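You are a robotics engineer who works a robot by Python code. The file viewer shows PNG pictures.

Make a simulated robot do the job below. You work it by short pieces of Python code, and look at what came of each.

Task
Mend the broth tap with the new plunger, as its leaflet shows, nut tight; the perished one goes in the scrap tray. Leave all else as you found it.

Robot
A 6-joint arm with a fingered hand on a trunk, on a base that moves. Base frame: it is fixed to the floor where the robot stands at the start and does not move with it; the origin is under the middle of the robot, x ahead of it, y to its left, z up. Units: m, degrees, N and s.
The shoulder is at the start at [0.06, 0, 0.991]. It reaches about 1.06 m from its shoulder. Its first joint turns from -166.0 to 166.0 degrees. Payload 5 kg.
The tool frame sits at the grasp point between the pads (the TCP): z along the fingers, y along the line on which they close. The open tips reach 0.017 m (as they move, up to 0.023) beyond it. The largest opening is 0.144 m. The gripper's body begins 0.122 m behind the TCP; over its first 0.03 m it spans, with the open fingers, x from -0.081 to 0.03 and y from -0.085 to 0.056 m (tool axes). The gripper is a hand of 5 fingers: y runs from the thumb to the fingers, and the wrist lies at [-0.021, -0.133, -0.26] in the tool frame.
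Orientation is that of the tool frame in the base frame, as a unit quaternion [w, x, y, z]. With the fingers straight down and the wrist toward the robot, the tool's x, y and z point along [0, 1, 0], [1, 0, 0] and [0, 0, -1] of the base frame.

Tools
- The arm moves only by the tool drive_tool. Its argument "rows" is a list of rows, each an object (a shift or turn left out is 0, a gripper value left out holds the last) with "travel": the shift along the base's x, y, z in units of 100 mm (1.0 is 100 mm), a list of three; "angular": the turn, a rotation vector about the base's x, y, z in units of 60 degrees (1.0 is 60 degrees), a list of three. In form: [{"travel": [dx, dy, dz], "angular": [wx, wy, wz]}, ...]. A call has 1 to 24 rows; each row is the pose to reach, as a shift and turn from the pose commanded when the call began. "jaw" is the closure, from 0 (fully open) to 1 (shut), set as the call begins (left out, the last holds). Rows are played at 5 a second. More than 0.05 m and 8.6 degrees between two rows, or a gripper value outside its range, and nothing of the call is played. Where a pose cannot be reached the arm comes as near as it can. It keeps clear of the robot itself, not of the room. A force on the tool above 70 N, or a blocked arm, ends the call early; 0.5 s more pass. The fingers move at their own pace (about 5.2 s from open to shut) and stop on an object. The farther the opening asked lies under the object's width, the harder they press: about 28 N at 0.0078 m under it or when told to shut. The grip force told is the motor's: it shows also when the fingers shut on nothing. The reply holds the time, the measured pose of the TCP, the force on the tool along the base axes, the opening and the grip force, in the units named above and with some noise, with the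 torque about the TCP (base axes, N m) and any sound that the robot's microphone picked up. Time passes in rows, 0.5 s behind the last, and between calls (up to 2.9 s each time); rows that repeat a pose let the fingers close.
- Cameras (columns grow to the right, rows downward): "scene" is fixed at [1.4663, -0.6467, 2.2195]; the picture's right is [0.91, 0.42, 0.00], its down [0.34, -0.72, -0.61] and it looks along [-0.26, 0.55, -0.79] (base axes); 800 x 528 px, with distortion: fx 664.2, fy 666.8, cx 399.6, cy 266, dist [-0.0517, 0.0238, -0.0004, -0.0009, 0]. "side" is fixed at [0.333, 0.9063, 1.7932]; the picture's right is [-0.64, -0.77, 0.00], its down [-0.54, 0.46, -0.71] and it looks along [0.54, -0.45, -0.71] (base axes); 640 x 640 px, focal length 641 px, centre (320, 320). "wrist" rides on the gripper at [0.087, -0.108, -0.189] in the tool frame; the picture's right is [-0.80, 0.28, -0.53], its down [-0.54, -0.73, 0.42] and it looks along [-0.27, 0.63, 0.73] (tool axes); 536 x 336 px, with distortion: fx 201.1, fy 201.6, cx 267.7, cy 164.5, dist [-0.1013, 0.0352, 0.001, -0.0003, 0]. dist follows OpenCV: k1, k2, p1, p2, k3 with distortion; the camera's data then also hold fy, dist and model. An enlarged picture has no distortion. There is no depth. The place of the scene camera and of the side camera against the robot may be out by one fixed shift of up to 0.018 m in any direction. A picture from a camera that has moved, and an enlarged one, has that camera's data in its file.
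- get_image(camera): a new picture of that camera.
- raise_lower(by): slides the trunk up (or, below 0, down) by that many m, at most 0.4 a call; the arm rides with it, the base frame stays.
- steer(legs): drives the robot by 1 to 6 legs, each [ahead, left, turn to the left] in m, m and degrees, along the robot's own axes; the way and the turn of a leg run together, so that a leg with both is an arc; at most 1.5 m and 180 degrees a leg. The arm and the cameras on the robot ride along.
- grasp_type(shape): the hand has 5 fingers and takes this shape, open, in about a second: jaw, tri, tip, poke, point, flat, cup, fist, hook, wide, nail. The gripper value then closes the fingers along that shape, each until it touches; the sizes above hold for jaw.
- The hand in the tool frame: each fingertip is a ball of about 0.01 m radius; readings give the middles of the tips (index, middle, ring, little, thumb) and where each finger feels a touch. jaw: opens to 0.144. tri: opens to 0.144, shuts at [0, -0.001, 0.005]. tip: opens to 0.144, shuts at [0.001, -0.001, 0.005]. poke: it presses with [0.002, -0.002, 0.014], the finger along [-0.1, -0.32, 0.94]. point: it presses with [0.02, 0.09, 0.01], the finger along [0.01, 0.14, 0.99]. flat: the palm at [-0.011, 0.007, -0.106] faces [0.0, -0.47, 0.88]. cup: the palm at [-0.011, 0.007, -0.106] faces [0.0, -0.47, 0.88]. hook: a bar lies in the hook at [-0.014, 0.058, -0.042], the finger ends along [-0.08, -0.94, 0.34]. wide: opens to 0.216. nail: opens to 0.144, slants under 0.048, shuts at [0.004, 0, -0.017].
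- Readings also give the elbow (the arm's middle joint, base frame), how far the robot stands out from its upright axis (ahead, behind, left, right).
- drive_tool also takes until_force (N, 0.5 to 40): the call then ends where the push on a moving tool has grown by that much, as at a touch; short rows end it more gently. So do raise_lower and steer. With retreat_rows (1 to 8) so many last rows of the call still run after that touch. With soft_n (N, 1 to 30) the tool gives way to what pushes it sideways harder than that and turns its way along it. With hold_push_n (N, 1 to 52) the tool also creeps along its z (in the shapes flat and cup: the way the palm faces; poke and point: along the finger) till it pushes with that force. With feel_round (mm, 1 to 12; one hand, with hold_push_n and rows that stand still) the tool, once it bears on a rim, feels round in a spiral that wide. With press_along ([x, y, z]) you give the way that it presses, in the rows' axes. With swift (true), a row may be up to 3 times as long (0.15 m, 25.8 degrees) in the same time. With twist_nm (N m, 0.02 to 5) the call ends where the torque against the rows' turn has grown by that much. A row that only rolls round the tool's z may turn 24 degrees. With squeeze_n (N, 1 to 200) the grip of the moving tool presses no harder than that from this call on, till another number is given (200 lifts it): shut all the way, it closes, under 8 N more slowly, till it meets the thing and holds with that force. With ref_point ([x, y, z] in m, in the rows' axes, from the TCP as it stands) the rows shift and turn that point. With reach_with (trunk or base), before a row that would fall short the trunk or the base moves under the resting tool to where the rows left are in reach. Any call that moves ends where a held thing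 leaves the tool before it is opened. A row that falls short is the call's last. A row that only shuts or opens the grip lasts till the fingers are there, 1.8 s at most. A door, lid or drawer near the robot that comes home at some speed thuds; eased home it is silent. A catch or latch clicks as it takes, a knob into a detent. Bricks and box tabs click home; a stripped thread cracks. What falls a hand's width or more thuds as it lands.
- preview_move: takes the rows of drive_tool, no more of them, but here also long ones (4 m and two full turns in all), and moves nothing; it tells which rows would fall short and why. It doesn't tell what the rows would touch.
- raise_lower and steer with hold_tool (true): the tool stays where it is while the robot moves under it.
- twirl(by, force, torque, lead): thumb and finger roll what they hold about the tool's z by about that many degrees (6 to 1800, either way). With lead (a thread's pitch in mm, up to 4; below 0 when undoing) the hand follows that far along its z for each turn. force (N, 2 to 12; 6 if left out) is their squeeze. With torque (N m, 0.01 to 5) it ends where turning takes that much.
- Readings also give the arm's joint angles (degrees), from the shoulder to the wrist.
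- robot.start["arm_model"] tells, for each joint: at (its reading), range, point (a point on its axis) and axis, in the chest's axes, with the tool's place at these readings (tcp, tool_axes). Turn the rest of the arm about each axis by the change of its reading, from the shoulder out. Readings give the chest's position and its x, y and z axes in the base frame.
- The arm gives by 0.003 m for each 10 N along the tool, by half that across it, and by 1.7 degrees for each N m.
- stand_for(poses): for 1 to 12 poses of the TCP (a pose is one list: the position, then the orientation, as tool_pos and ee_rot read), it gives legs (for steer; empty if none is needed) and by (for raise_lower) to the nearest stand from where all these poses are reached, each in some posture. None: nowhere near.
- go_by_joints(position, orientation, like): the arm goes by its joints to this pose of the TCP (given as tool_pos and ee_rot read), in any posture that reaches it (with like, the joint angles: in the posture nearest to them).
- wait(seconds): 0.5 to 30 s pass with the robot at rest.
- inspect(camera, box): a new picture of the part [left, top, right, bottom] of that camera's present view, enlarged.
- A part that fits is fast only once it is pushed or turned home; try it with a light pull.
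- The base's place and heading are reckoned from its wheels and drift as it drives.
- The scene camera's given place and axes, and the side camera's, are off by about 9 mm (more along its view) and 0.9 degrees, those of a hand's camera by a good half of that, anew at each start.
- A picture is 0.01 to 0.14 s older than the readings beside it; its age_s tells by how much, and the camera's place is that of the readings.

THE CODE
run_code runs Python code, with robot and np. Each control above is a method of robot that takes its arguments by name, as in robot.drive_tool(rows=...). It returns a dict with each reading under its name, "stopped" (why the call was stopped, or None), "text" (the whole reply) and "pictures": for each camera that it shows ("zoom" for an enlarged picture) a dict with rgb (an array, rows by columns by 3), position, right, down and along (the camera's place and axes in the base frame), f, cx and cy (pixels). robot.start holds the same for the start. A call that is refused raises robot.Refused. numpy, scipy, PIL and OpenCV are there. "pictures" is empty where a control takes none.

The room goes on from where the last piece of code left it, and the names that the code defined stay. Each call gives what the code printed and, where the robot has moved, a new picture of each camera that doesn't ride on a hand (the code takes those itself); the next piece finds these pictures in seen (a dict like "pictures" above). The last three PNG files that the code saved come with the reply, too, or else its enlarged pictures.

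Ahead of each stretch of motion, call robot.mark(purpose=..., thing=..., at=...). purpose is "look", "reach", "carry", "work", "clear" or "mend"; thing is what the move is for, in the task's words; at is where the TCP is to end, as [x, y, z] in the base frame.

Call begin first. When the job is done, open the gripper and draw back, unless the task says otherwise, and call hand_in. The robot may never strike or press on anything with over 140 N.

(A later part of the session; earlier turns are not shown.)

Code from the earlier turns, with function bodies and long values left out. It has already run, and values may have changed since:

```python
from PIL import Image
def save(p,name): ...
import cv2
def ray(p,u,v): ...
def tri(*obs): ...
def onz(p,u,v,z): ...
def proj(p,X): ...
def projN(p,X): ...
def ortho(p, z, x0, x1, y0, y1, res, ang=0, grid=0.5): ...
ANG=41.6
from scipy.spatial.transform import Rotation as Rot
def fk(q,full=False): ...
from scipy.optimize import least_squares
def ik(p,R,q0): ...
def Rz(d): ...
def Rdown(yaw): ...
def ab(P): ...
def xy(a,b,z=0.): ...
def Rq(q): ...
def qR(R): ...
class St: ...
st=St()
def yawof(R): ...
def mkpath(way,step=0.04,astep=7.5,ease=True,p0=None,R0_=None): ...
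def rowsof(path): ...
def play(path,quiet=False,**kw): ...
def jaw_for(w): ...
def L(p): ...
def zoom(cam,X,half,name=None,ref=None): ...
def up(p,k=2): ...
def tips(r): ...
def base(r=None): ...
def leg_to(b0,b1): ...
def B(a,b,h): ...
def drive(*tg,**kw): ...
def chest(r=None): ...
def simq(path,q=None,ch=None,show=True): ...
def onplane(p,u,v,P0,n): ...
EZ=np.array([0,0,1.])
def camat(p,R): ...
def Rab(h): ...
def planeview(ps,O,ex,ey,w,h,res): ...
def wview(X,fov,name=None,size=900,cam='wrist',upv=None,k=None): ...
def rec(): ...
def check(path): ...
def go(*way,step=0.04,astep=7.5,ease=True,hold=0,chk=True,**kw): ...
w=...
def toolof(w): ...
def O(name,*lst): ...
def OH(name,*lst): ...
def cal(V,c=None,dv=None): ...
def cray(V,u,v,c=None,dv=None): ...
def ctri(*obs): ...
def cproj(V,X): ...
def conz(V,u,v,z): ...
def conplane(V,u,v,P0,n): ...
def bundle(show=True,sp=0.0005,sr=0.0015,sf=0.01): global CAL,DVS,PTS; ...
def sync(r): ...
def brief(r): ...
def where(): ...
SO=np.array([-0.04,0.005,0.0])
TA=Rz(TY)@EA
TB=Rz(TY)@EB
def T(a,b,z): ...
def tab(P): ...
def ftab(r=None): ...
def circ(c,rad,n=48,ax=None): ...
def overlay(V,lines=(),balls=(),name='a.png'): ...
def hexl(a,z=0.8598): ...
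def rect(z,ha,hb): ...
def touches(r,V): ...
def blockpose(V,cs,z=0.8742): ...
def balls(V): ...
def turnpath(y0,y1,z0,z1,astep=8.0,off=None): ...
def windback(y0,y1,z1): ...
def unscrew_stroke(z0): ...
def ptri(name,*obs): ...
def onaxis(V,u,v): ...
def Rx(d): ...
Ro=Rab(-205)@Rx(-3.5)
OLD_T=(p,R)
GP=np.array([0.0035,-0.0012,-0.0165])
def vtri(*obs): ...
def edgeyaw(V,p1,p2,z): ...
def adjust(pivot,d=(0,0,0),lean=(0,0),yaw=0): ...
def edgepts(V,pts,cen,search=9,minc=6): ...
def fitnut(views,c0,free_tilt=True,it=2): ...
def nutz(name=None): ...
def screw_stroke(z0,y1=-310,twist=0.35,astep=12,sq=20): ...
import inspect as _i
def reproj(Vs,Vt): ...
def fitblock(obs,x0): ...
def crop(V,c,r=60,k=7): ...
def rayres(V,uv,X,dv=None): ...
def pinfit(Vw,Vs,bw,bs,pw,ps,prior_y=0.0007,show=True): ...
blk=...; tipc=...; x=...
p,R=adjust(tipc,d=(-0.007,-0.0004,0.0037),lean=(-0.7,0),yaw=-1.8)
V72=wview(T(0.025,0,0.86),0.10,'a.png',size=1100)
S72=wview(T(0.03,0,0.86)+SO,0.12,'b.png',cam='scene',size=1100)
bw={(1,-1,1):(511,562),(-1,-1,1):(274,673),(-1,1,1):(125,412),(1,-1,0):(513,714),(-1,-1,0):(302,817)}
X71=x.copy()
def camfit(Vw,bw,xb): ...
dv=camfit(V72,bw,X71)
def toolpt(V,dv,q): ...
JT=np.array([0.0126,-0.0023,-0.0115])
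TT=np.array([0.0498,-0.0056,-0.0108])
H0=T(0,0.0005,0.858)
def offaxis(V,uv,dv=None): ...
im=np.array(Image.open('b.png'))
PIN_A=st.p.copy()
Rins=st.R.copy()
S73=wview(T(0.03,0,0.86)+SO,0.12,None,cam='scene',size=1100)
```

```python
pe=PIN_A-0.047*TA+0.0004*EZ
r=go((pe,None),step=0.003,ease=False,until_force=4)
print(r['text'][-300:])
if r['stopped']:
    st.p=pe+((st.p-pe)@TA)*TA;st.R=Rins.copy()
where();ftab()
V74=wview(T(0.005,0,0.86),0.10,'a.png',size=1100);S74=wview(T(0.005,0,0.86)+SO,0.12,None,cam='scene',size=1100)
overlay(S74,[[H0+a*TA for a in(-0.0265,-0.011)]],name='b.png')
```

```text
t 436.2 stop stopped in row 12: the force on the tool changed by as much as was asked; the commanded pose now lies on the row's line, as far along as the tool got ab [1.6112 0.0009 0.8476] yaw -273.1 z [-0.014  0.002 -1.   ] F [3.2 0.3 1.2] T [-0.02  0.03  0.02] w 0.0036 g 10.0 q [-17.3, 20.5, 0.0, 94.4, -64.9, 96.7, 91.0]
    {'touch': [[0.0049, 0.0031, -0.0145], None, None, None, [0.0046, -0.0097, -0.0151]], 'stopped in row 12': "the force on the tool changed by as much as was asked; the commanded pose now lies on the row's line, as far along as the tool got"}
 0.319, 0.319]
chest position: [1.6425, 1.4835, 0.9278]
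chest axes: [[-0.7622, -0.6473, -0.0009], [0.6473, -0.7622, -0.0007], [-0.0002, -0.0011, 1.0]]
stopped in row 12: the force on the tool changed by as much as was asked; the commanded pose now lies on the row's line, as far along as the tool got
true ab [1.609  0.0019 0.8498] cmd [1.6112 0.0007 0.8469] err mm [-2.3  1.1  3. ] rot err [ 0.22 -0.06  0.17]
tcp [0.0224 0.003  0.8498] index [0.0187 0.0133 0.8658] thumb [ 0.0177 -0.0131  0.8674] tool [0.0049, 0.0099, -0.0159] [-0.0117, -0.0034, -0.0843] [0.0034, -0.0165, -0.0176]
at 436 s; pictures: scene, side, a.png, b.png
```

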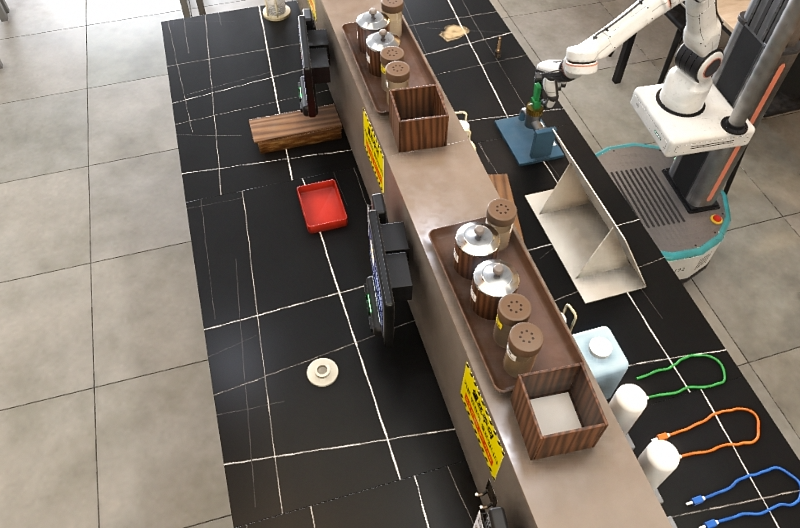

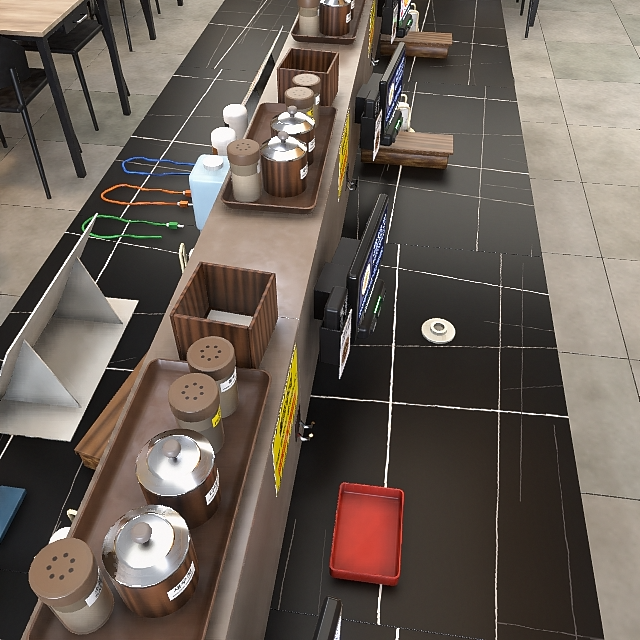

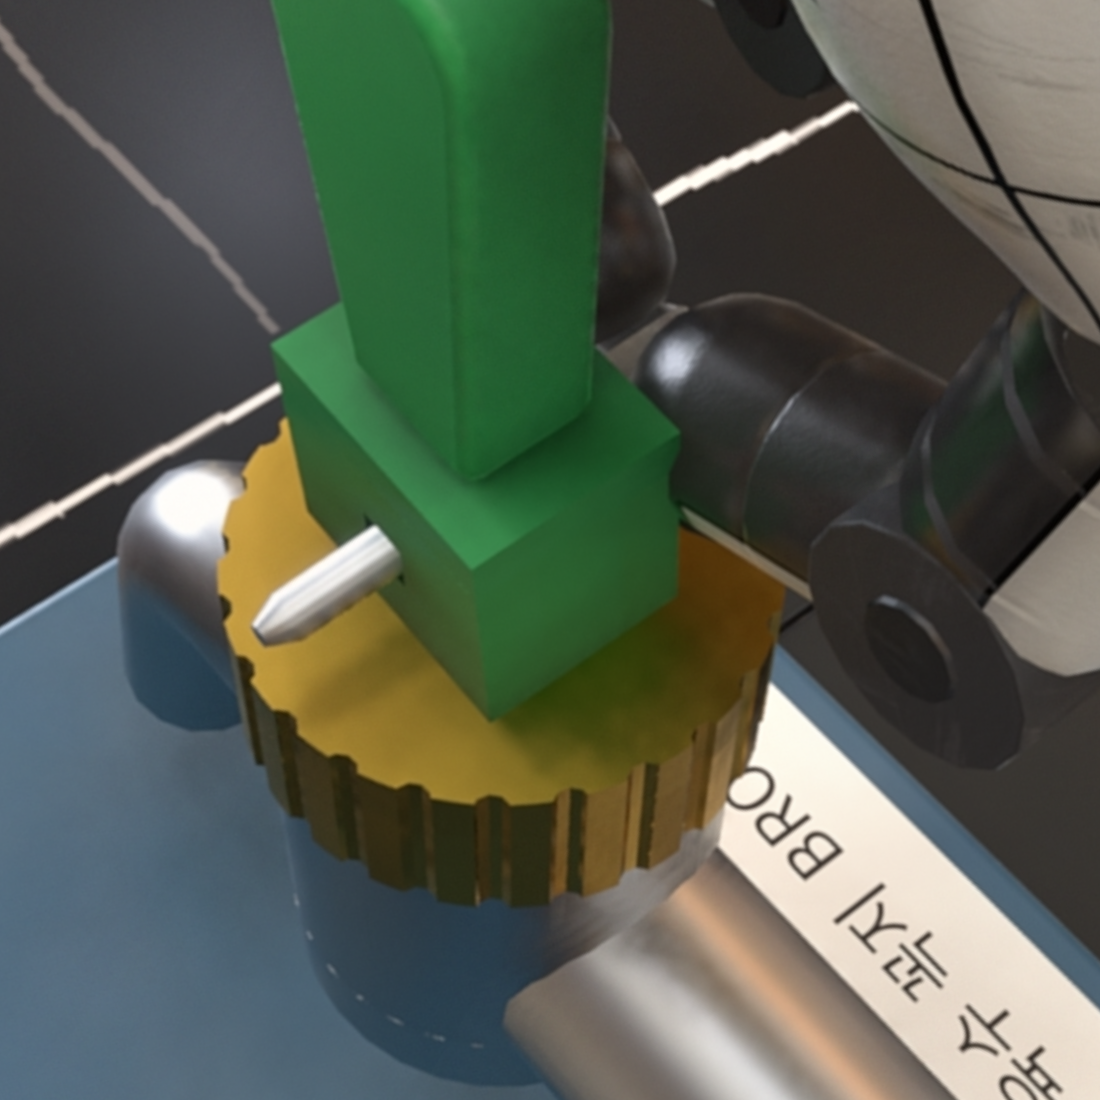

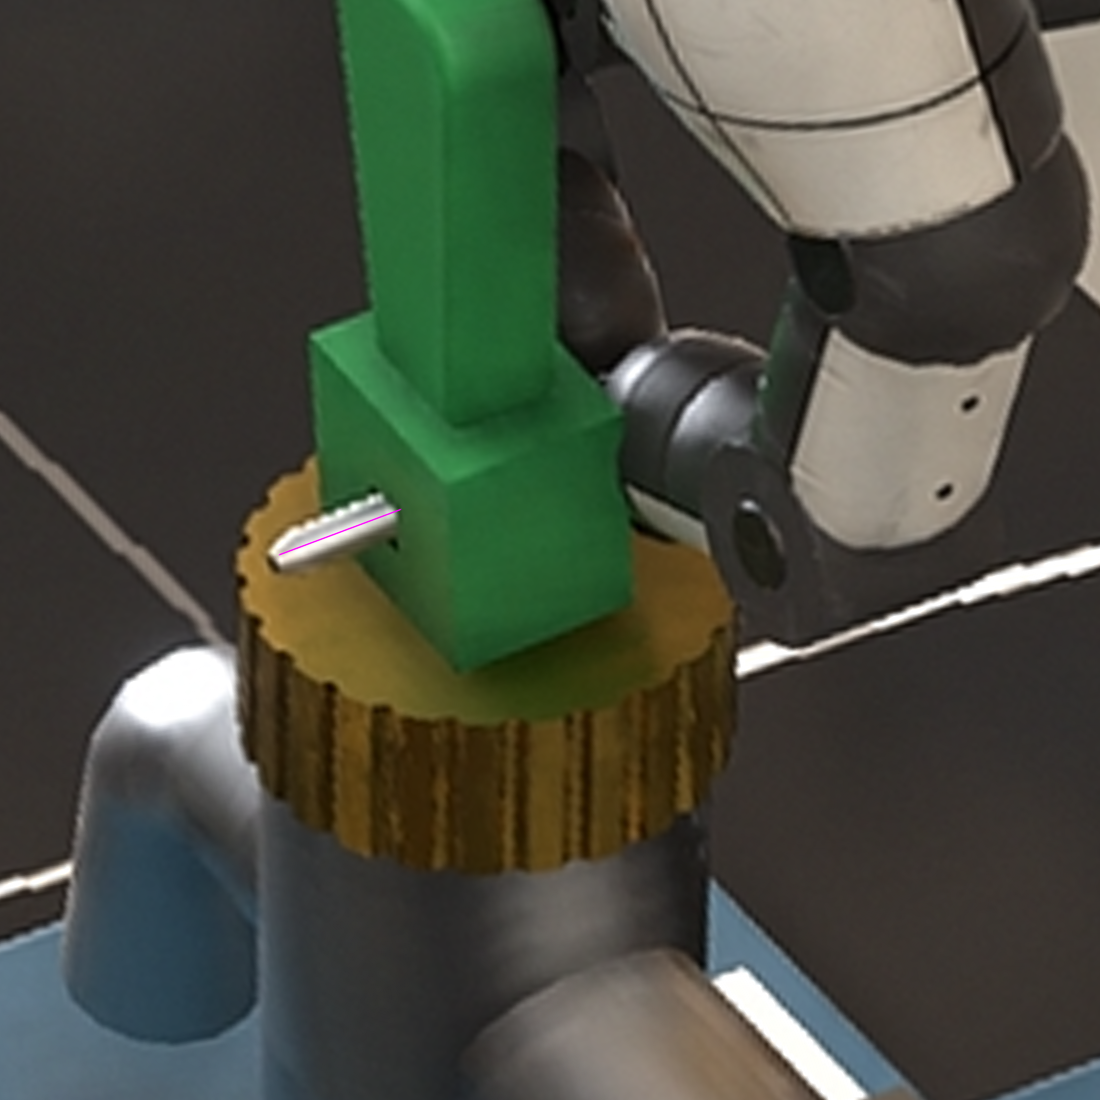

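```python
robot.mark(purpose='clear',thing='pin',at=L(st.p+0.04*TA+0.01*EZ))
r=go((st.p,None),hold=1,jaw=jaw_for(0.03),chk=False)
r=go((st.p+0.012*TA+0.002*EZ,None),(st.p+0.04*TA+0.012*EZ,None),step=0.012)
V75=wview(T(0.0,0,0.865),0.10,'a.png',size=1100);S75=wview(T(0.0,0,0.875)+SO,0.12,'b.png',cam='scene',size=1100)
Image.fromarray(np.hstack([cv2.resize(reproj(globals()[k],S75),(700,700)) for k in('ST','S75')])).save('c.png')
```

```text
t 437.9 stop None ab [1.6105 0.0009 0.8474] yaw -273.2 z [-0.012  0.003 -1.   ] F [ 0.3  0.4 -0.3] T [ 0.   -0.03 -0.01] w 0.032 g 0.0 q [-17.3, 20.6, 0.0, 94.2, -65.0, 96.8, 90.9]
    {'mean force': [1.25, 1.26, 0.03]}
t 439.4 stop None ab [1.6494 0.0025 0.8591] yaw -273.1 z [-0.016  0.004 -1.   ] F [-0.1 -0.1  0.4] T [0. 0. 0.] w 0.0311 g 0.0 q [-18.4, 14.0, 0.0, 101.6, -64.7, 96.5, 92.4]
at 439 s; pictures: scene, side, a.png, b.png, c.png
```

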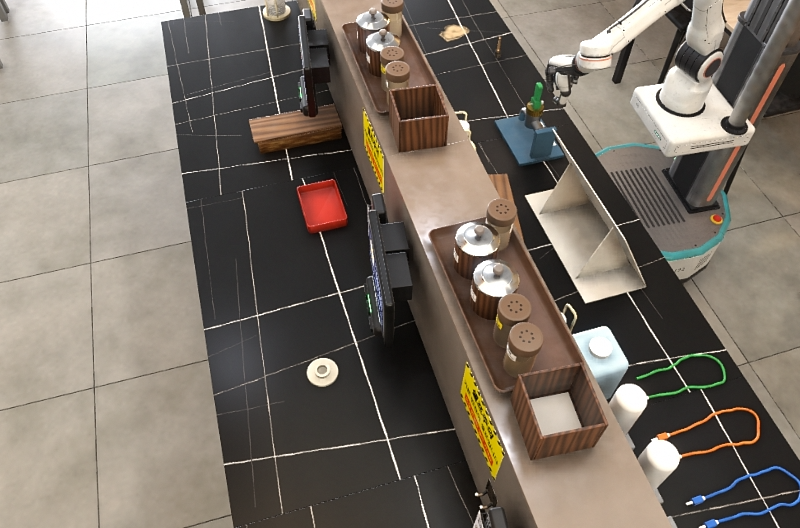

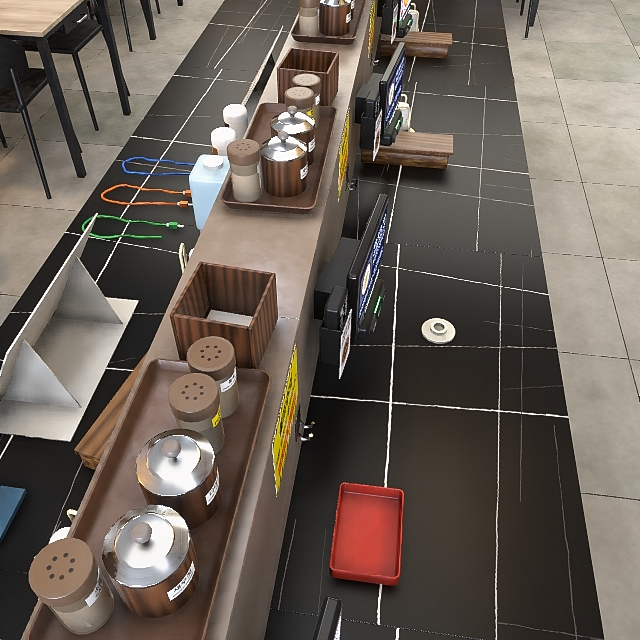

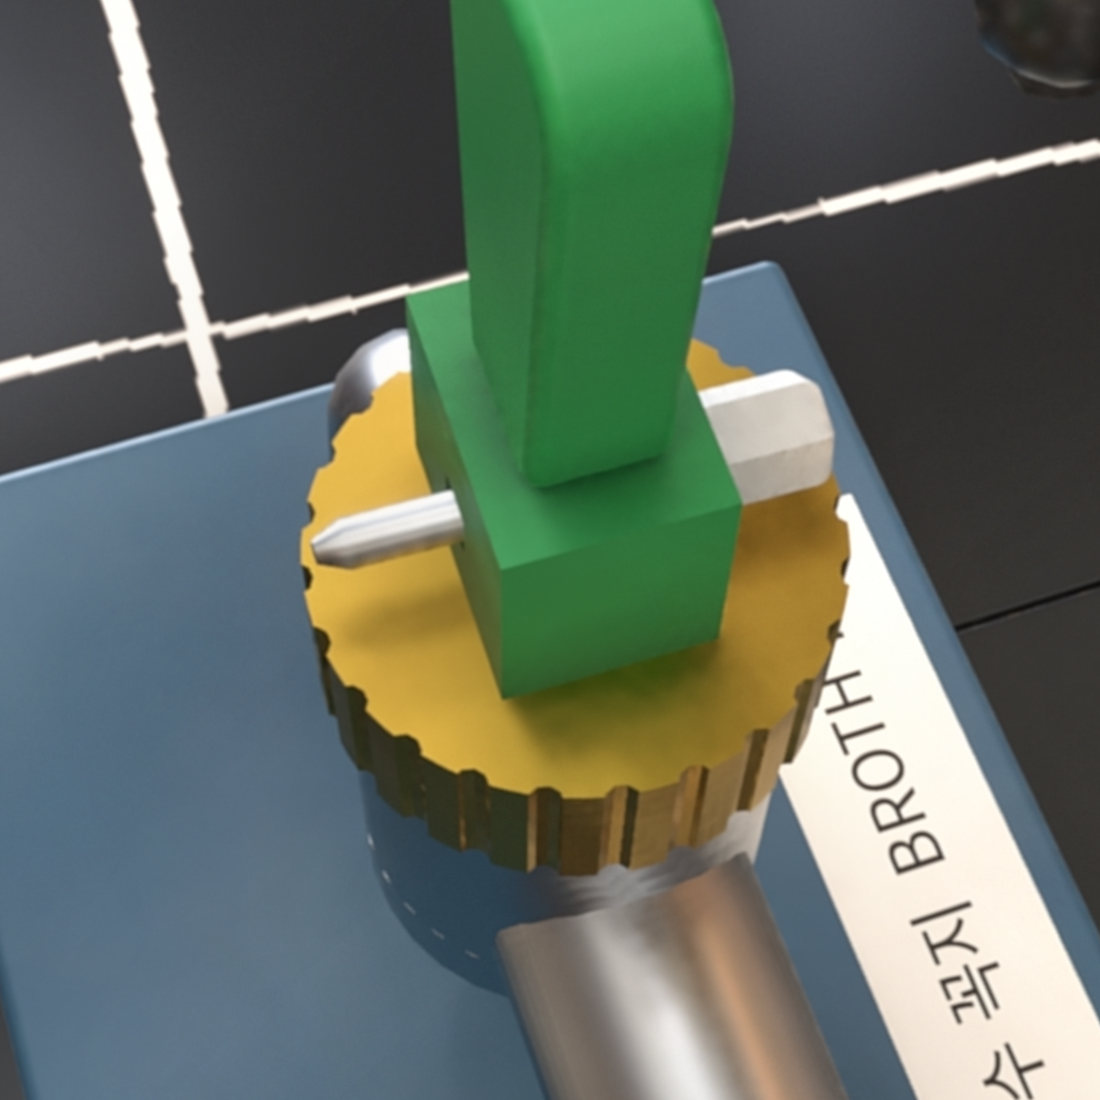

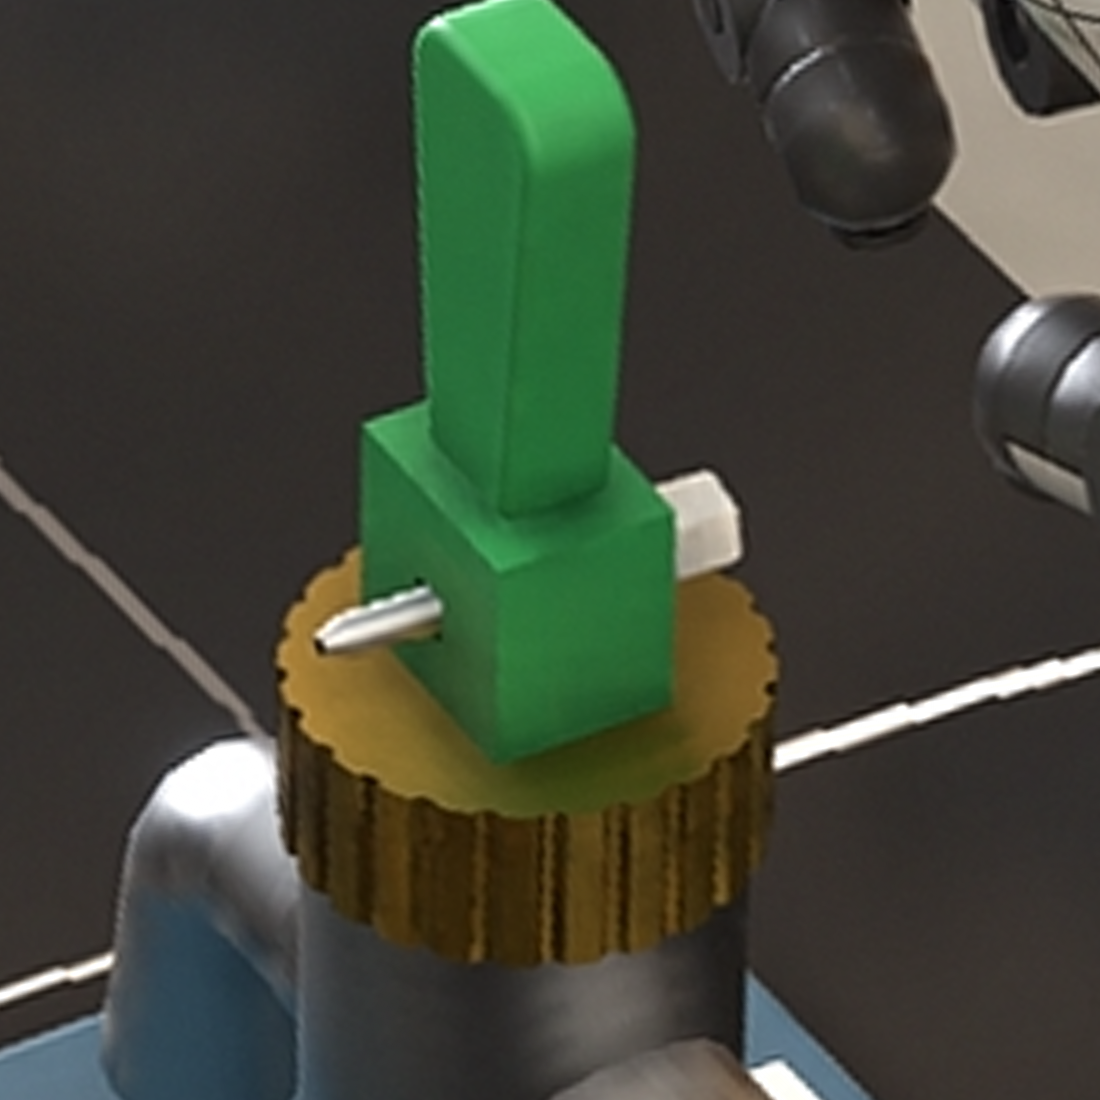

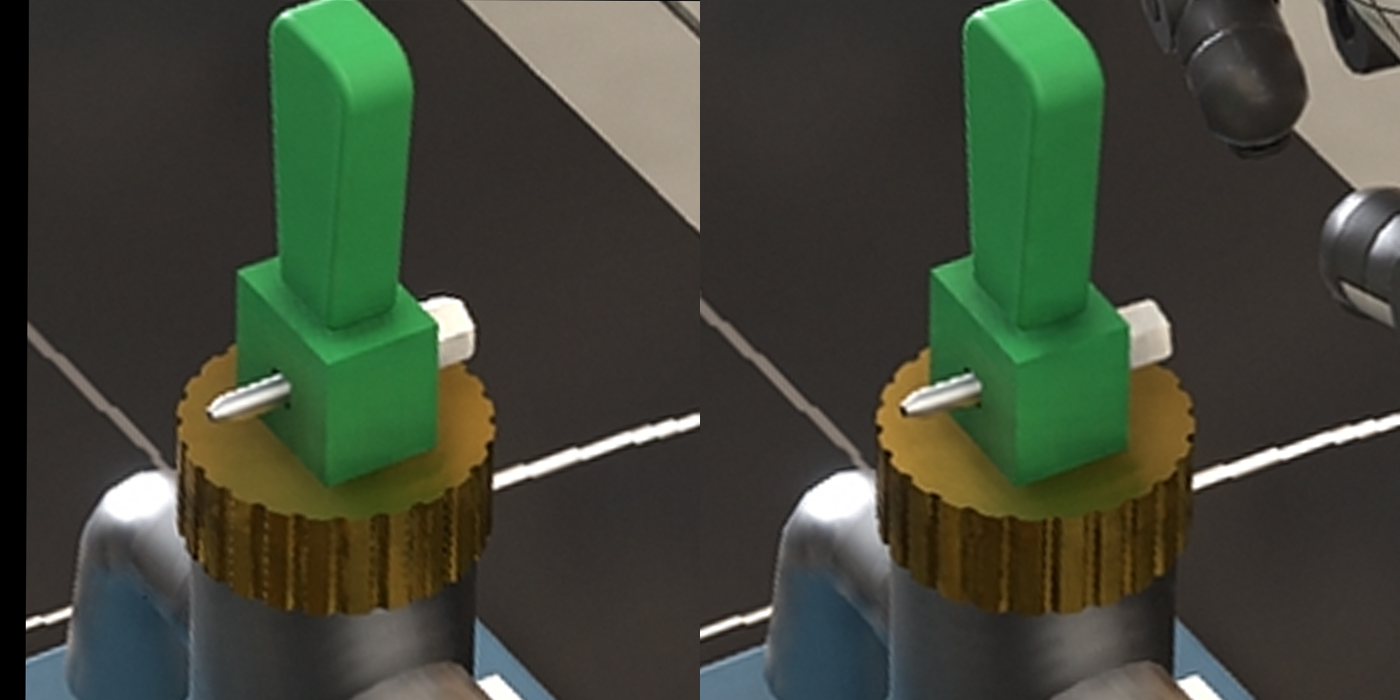

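```python
print(OLD_T)
po,Ro_=OLD_T if isinstance(OLD_T,tuple) else (OLD_T,Ro)
way=[(T(0.075,0.10,0.875),Rab(-265)),(T(0.06,0.33,0.87),Rab(-225)@Rx(-2)),(po+0.085*EZ-0.01*TB,Ro_),(po+0.05*EZ,Ro_)]
path=mkpath(way,step=0.035);print(check(path));simq(path)
robot.mark(purpose='reach',thing='perished plunger',at=L(po))
r=go(*way,step=0.035)
where();ftab()
c=po+Ro_@GP;print(tab(c))
V76=wview(c-0.025*EZ,0.12,'a.png');S76=wview(c-0.02*EZ+SO,0.14,'b.png',cam='scene')
```

```text
(array([0.9146, 1.4394, 0.7503]), array([[ 0.2891, -0.9559, -0.0524],
       [-0.9573, -0.2884, -0.0193],
       [ 0.0033,  0.0558, -0.9984]]))
(True, 'every row is in reach')
[[-17.  12.   0. 103. -64.  94.  91.   0.]
 [-13.  10.   0. 106. -64.  90.  88.   0.]
 [ -5.   5.   0. 110. -63.  80.  81.   0.]
 [  4.   3.   0. 114. -60.  63.  71.   0.]
 [ 15.   3.   0. 114. -52.  47.  57.   0.]
 [ 26.   5.   0. 111. -35.  33.  31.   0.]
 [ 36.  11.   0. 107.  -6.  26.  -7.   0.]
 [ 44.  19.   0.  99.  21.  30. -48.   0.]
 [ 46.  24.   0.  97.  30.  29. -59.   0.]]
t 443.7 stop None ab [1.6391 0.469  0.8003] yaw -204.7 z [-0.055  0.019 -0.998] F [-0.2  0.6  0.3] T [-0.    0.03  0.03] w 0.031 g 0.1 q [46.5, 24.5, 0.0, 96.8, 29.7, 29.3, -59.7]
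true ab [1.6379 0.4694 0.7997] cmd [1.6396 0.4692 0.8003] err mm [-1.7  0.3 -0.6] rot err [-0.01  0.18  0.21]
tcp [0.0701 0.4691 0.7997] index [0.0461 0.4782 0.8171] thumb [0.0927 0.4541 0.8147] tool [0.0028, 0.0265, -0.0158] [-0.0123, -0.0059, -0.0669] [0.0032, -0.026, -0.0165]
[0.0721 0.4647 0.7667]
at 444 s; pictures: scene, side, a.png, b.png
```

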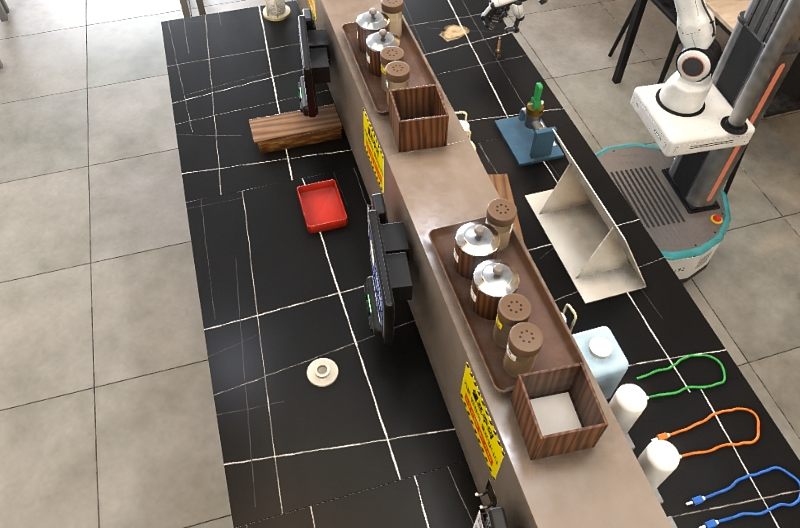

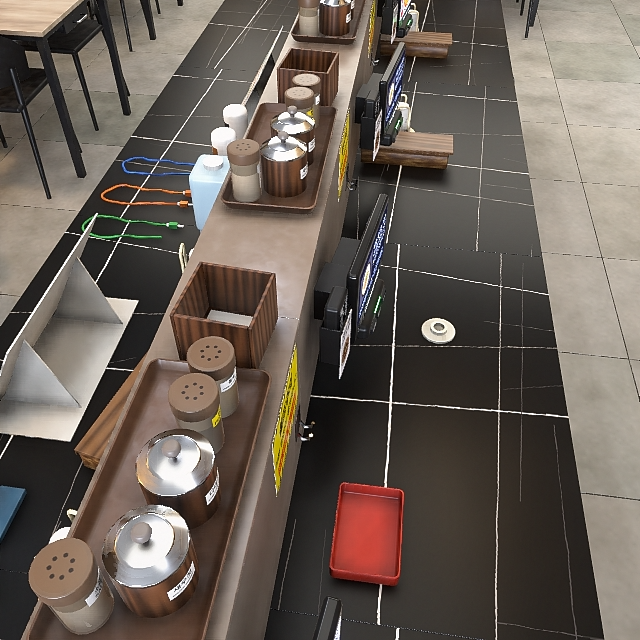

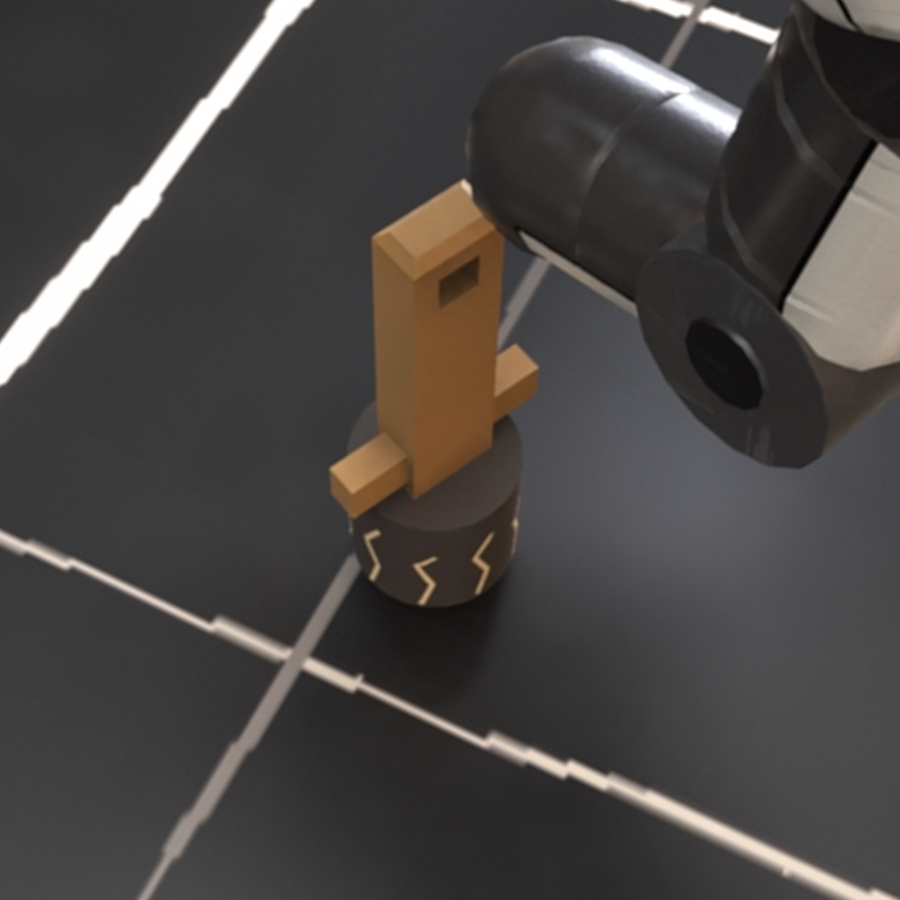

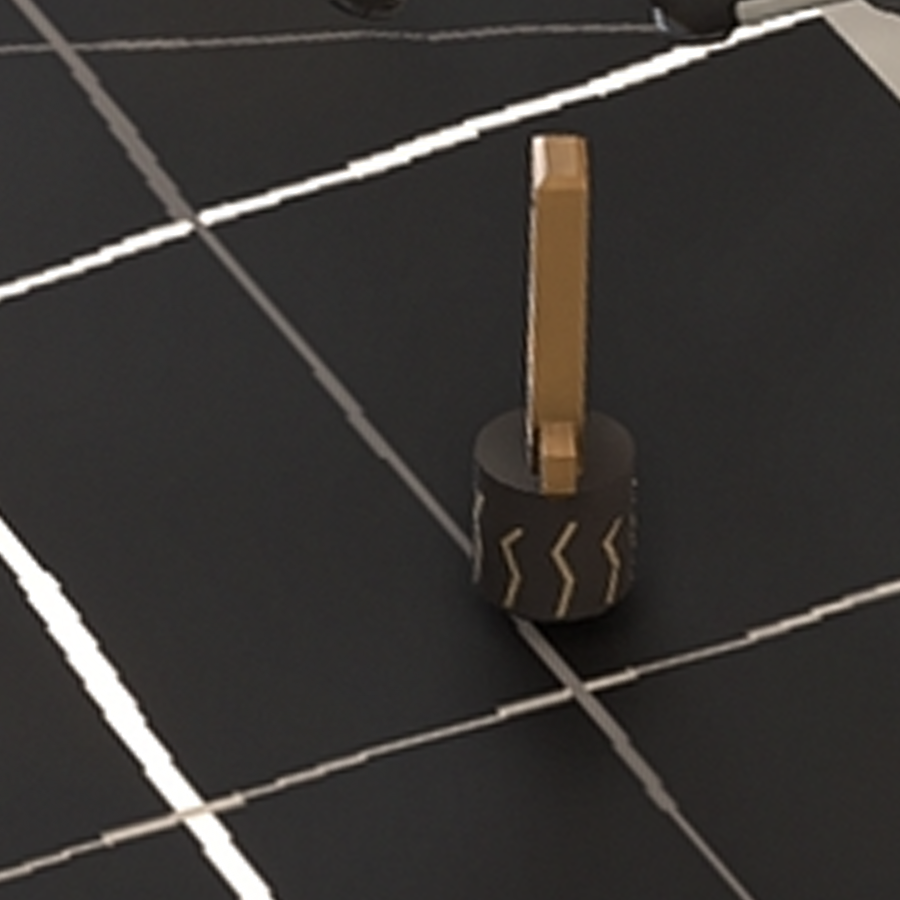

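```python
ct,zs=vtri((V76,438,227),(S76,559,158));print(ct,zs,edgeyaw(V76,(414,281),(504,233),0.777))
assert np.hypot(ct[0]-0.072,ct[1]-0.465)<0.005
OG=T(ct[0],ct[1],0.763)-Ro_@np.array([0.004,-0.002,-0.0165])
r=go((OG+0.001*TA,Ro_),step=0.015)
F=ftab()
r=go((st.p,None),hold=5,jaw=1.0,squeeze_n=14,chk=False)
ftab()
V77=wview(c-0.025*EZ,0.12,'a.png');S77=wview(c-0.02*EZ+SO,0.14,'b.png',cam='scene')
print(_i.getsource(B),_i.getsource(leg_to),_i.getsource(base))
```

```text
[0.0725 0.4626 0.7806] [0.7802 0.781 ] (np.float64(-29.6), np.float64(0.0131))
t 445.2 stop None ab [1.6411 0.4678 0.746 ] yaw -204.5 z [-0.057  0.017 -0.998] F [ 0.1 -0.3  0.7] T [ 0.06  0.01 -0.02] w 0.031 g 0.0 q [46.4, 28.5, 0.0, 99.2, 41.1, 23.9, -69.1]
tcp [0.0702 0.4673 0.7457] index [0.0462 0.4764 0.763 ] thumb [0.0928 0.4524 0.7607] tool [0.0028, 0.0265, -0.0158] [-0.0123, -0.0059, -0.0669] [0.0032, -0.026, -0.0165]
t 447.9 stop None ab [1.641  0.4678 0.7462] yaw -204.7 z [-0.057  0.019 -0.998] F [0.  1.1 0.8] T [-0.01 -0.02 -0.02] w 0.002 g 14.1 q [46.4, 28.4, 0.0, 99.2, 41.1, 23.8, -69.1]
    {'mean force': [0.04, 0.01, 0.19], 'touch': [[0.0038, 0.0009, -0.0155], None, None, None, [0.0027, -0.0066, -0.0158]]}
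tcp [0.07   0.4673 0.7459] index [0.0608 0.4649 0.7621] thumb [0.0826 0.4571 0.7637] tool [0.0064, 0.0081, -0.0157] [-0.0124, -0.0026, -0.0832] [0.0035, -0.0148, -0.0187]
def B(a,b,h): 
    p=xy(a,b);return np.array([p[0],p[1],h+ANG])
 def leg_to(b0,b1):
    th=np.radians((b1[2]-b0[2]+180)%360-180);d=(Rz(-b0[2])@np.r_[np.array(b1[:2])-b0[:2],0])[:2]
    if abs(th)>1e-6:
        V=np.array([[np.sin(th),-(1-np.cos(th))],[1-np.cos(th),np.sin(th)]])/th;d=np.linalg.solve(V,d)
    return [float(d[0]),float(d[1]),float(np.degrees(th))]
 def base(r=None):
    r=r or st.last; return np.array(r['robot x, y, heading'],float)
at 448 s; pictures: scene, side, a.png, b.png
```

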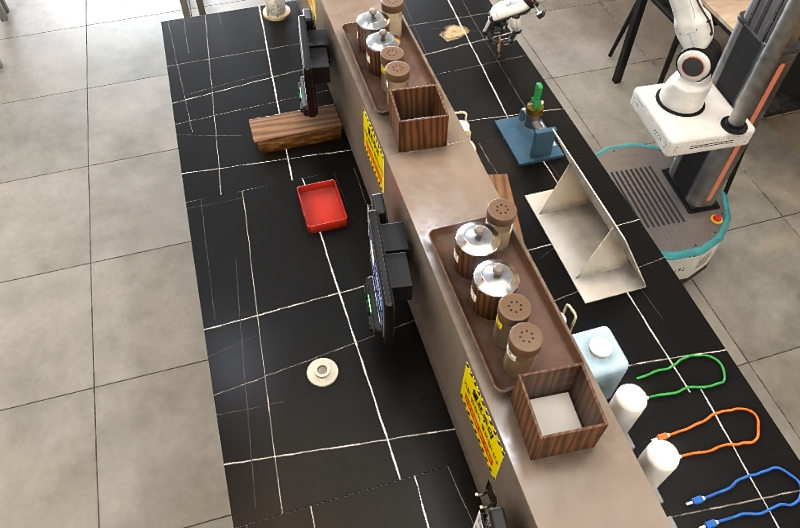

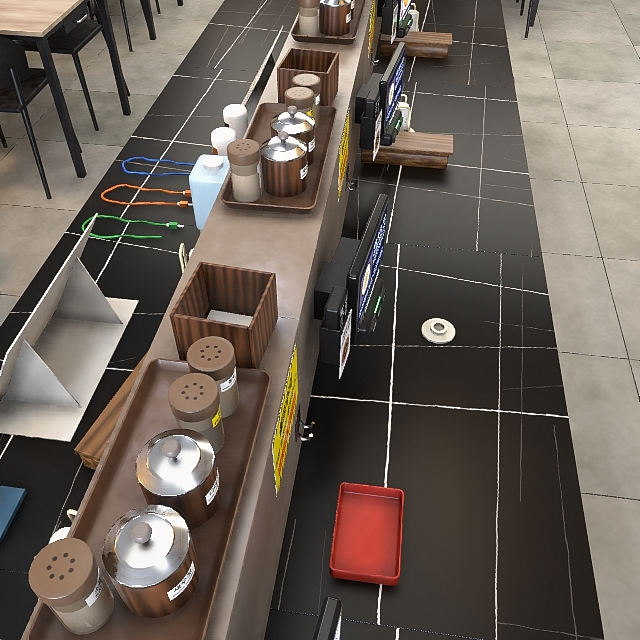

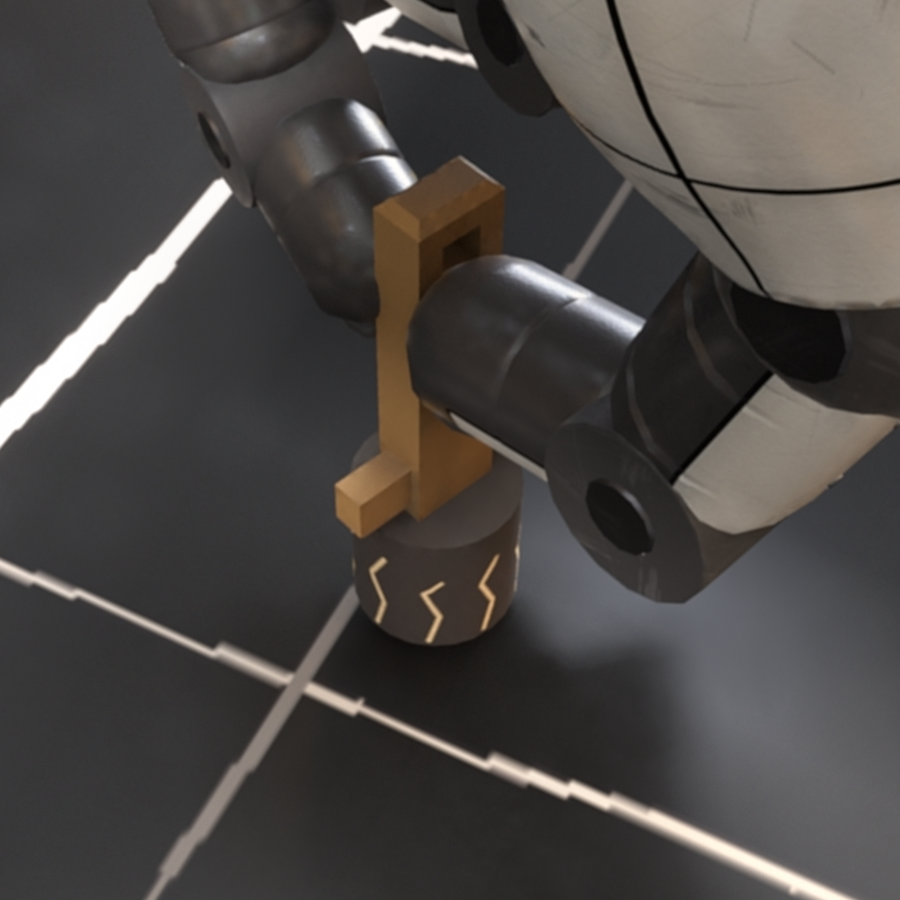

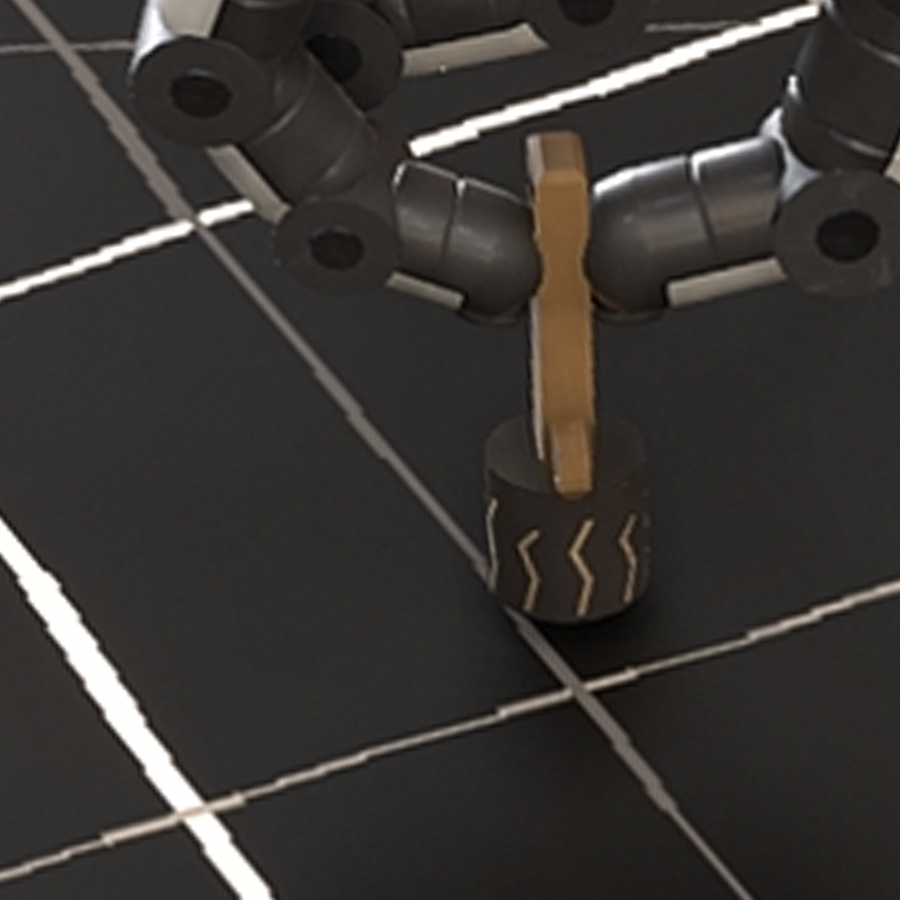

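```python
b=base();hd=b[2]-ANG;print(hd)
def rf(x,y,z): return np.r_[b[:2],0]+Rz(b[2])@np.array([x,y,z])
TRAY=xy(0.835,-0.08,0.752)
for tk,yw in (((0.47,-0.03,0.96),10),((0.47,0.0,0.96),15),((0.46,0.05,0.98),25)):
    way=[(st.p+0.06*EZ,None),(xy(1.68,0.36,0.90),Rab(-197)@Rx(-5)),(rf(*tk),Rab(hd+yw)@Rx(-6))]
    ok,t=check(mkpath(way,step=0.035));print(tk,ok,t)
    if ok: break
simq(mkpath(way,step=0.035))
robot.mark(purpose='carry',thing='perished plunger',at=L(TRAY))
r=go(*way,step=0.035);print(r['stands out'],r['elbow'])
w=robot.get_image(camera='wrist')['pictures']['wrist'];Image.fromarray(cv2.resize(np.asarray(w['rgb']).astype(np.uint8),None,fx=2,fy=2,interpolation=cv2.INTER_CUBIC)).save('a.png')
V78=wview(T(0,0,0.85),0.2,'b.png')
```

```text
-181.4
(0.47, -0.03, 0.96) False would fall short: row 16 (row 16: the arm would meet the robot's body; short by 0.006 m and 0.0 degrees; the last pose is in reach with the trunk moved by 0.05 m; with reach_with the robot looks for a place from which the rows are in reach)
(0.47, 0.0, 0.96) False would fall short: row 17 (row 17: the arm would meet the robot's body; short by 0.005 m and 0.0 degrees; the last pose is in reach with the trunk moved by 0.05 m; with reach_with the robot looks for a place from which the rows are in reach)
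(0.46, 0.05, 0.98) False would fall short: row 18, 19 (row 18: the arm would meet the robot's body; short by 0.007 m and 1.0 degrees; the last pose is in reach with the trunk moved by 0.05 m; with reach_with the robot looks for a place from which the rows are in reach)
[[ 46.  27.   0.  99.  37.  25. -65.   0.]
 [ 46.  20.   0. 100.  29.  31. -60.   0.]
 [ 45.  11.   0. 107.  28.  34. -62.   0.]
 [ 43.   2.   0. 112.  26.  38. -63.   0.]
 [ 38.  -9.   0. 120.  26.  44. -69.   0.]
 [ 33. -16.   0. 125.  25.  48. -70.   0.]
 [ 27. -22.   0. 128.  23.  51. -70.   0.]
 [ 20. -27.   0. 130.  20.  53. -67.   0.]
 [  8. -31.   0. 130.  16.  55. -62.   0.]]
Traceback (most recent call last):
  File "code119", line 10, in <module>
    r=go(*way,step=0.035);print(r['stands out'],r['elbow'])
  File "code25", line 10, in go
    if not ok: raise RuntimeError(t)
               ^^^^^^^^^^^^^^^^^^^^^
RuntimeError: would fall short: row 18, 19 (row 18: the arm would meet the robot's body; short by 0.007 m and 1.0 degrees; the last pose is in reach with the trunk moved by 0.05 m; with reach_with the robot looks for a place from which the rows are in reach)
at 448 s; pictures: scene, side
```

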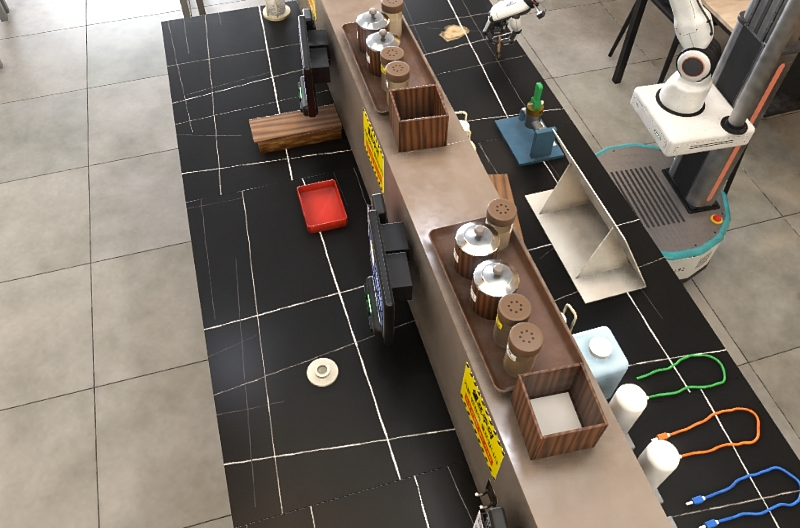

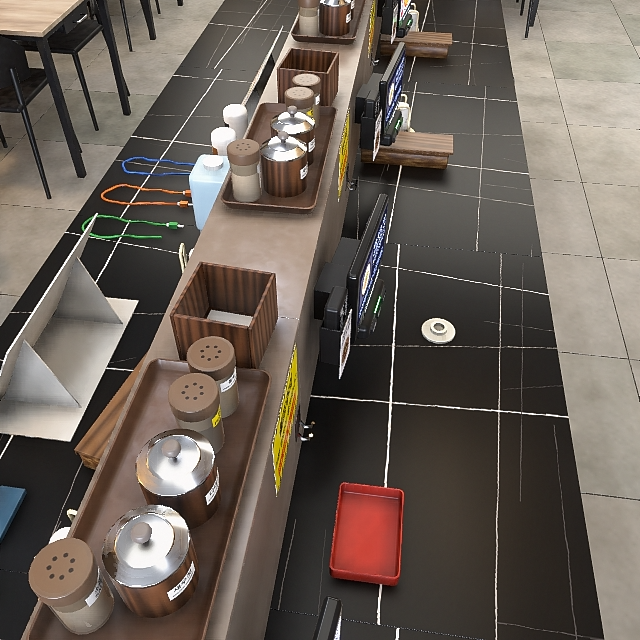

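```python
for tk,yw in (((0.51,-0.07,0.92),0),((0.53,-0.09,0.92),-5),((0.54,-0.12,0.92),-8)):
    way=[(st.p+0.06*EZ,None),(xy(1.66,0.38,0.885),Rab(-200)@Rx(-5)),(rf(*tk),Rab(hd+yw)@Rx(-6))]
    ok,t=check(mkpath(way,step=0.035));print(tk,ok,t)
    if ok: break
Q=simq(mkpath(way,step=0.035))
r=go(*way,step=0.035);print(r['stands out'],r['elbow'])
w=robot.get_image(camera='wrist')['pictures']['wrist'];Image.fromarray(cv2.resize(np.asarray(w['rgb']).astype(np.uint8),None,fx=2,fy=2,interpolation=cv2.INTER_CUBIC)).save('a.png')
V78=wview(T(0,0,0.85),0.2,'b.png')
```

```text
(0.51, -0.07, 0.92) True every row is in reach
[[ 46.  27.   0.  99.  37.  25. -65.   0.]
 [ 46.  24.   0.  98.  30.  29. -60.   0.]
 [ 45.  16.   0. 103.  27.  31. -58.   0.]
 [ 42.   7.   0. 108.  25.  34. -57.   0.]
 [ 39.  -1.   0. 116.  26.  34. -58.   0.]
 [ 36.  -4.   0. 119.  25.  34. -58.   0.]
 [ 31. -11.   0. 125.  23.  35. -55.   0.]
 [ 24. -18.   0. 130.  19.  35. -49.   0.]
 [ 18. -23.   0. 133.  15.  35. -43.   0.]]
t 452.0 stop None ab [1.7091 0.1008 0.9206] yaw -181.4 z [-0.105 -0.004 -0.994] F [-0.8 -0.2  0. ] T [0.   0.04 0.03] w 0.002 g 13.7 q [18.2, -21.8, 0.0, 132.0, 15.9, 35.7, -44.2]
    {'touch': [[0.0037, 0.0012, -0.0153], None, None, None, [0.0026, -0.0064, -0.0153]]}
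[0.573, 0.319, 0.319, 0.319] [1.6878, 1.4813, 1.2708]
at 452 s; pictures: scene, side, a.png, b.png
```

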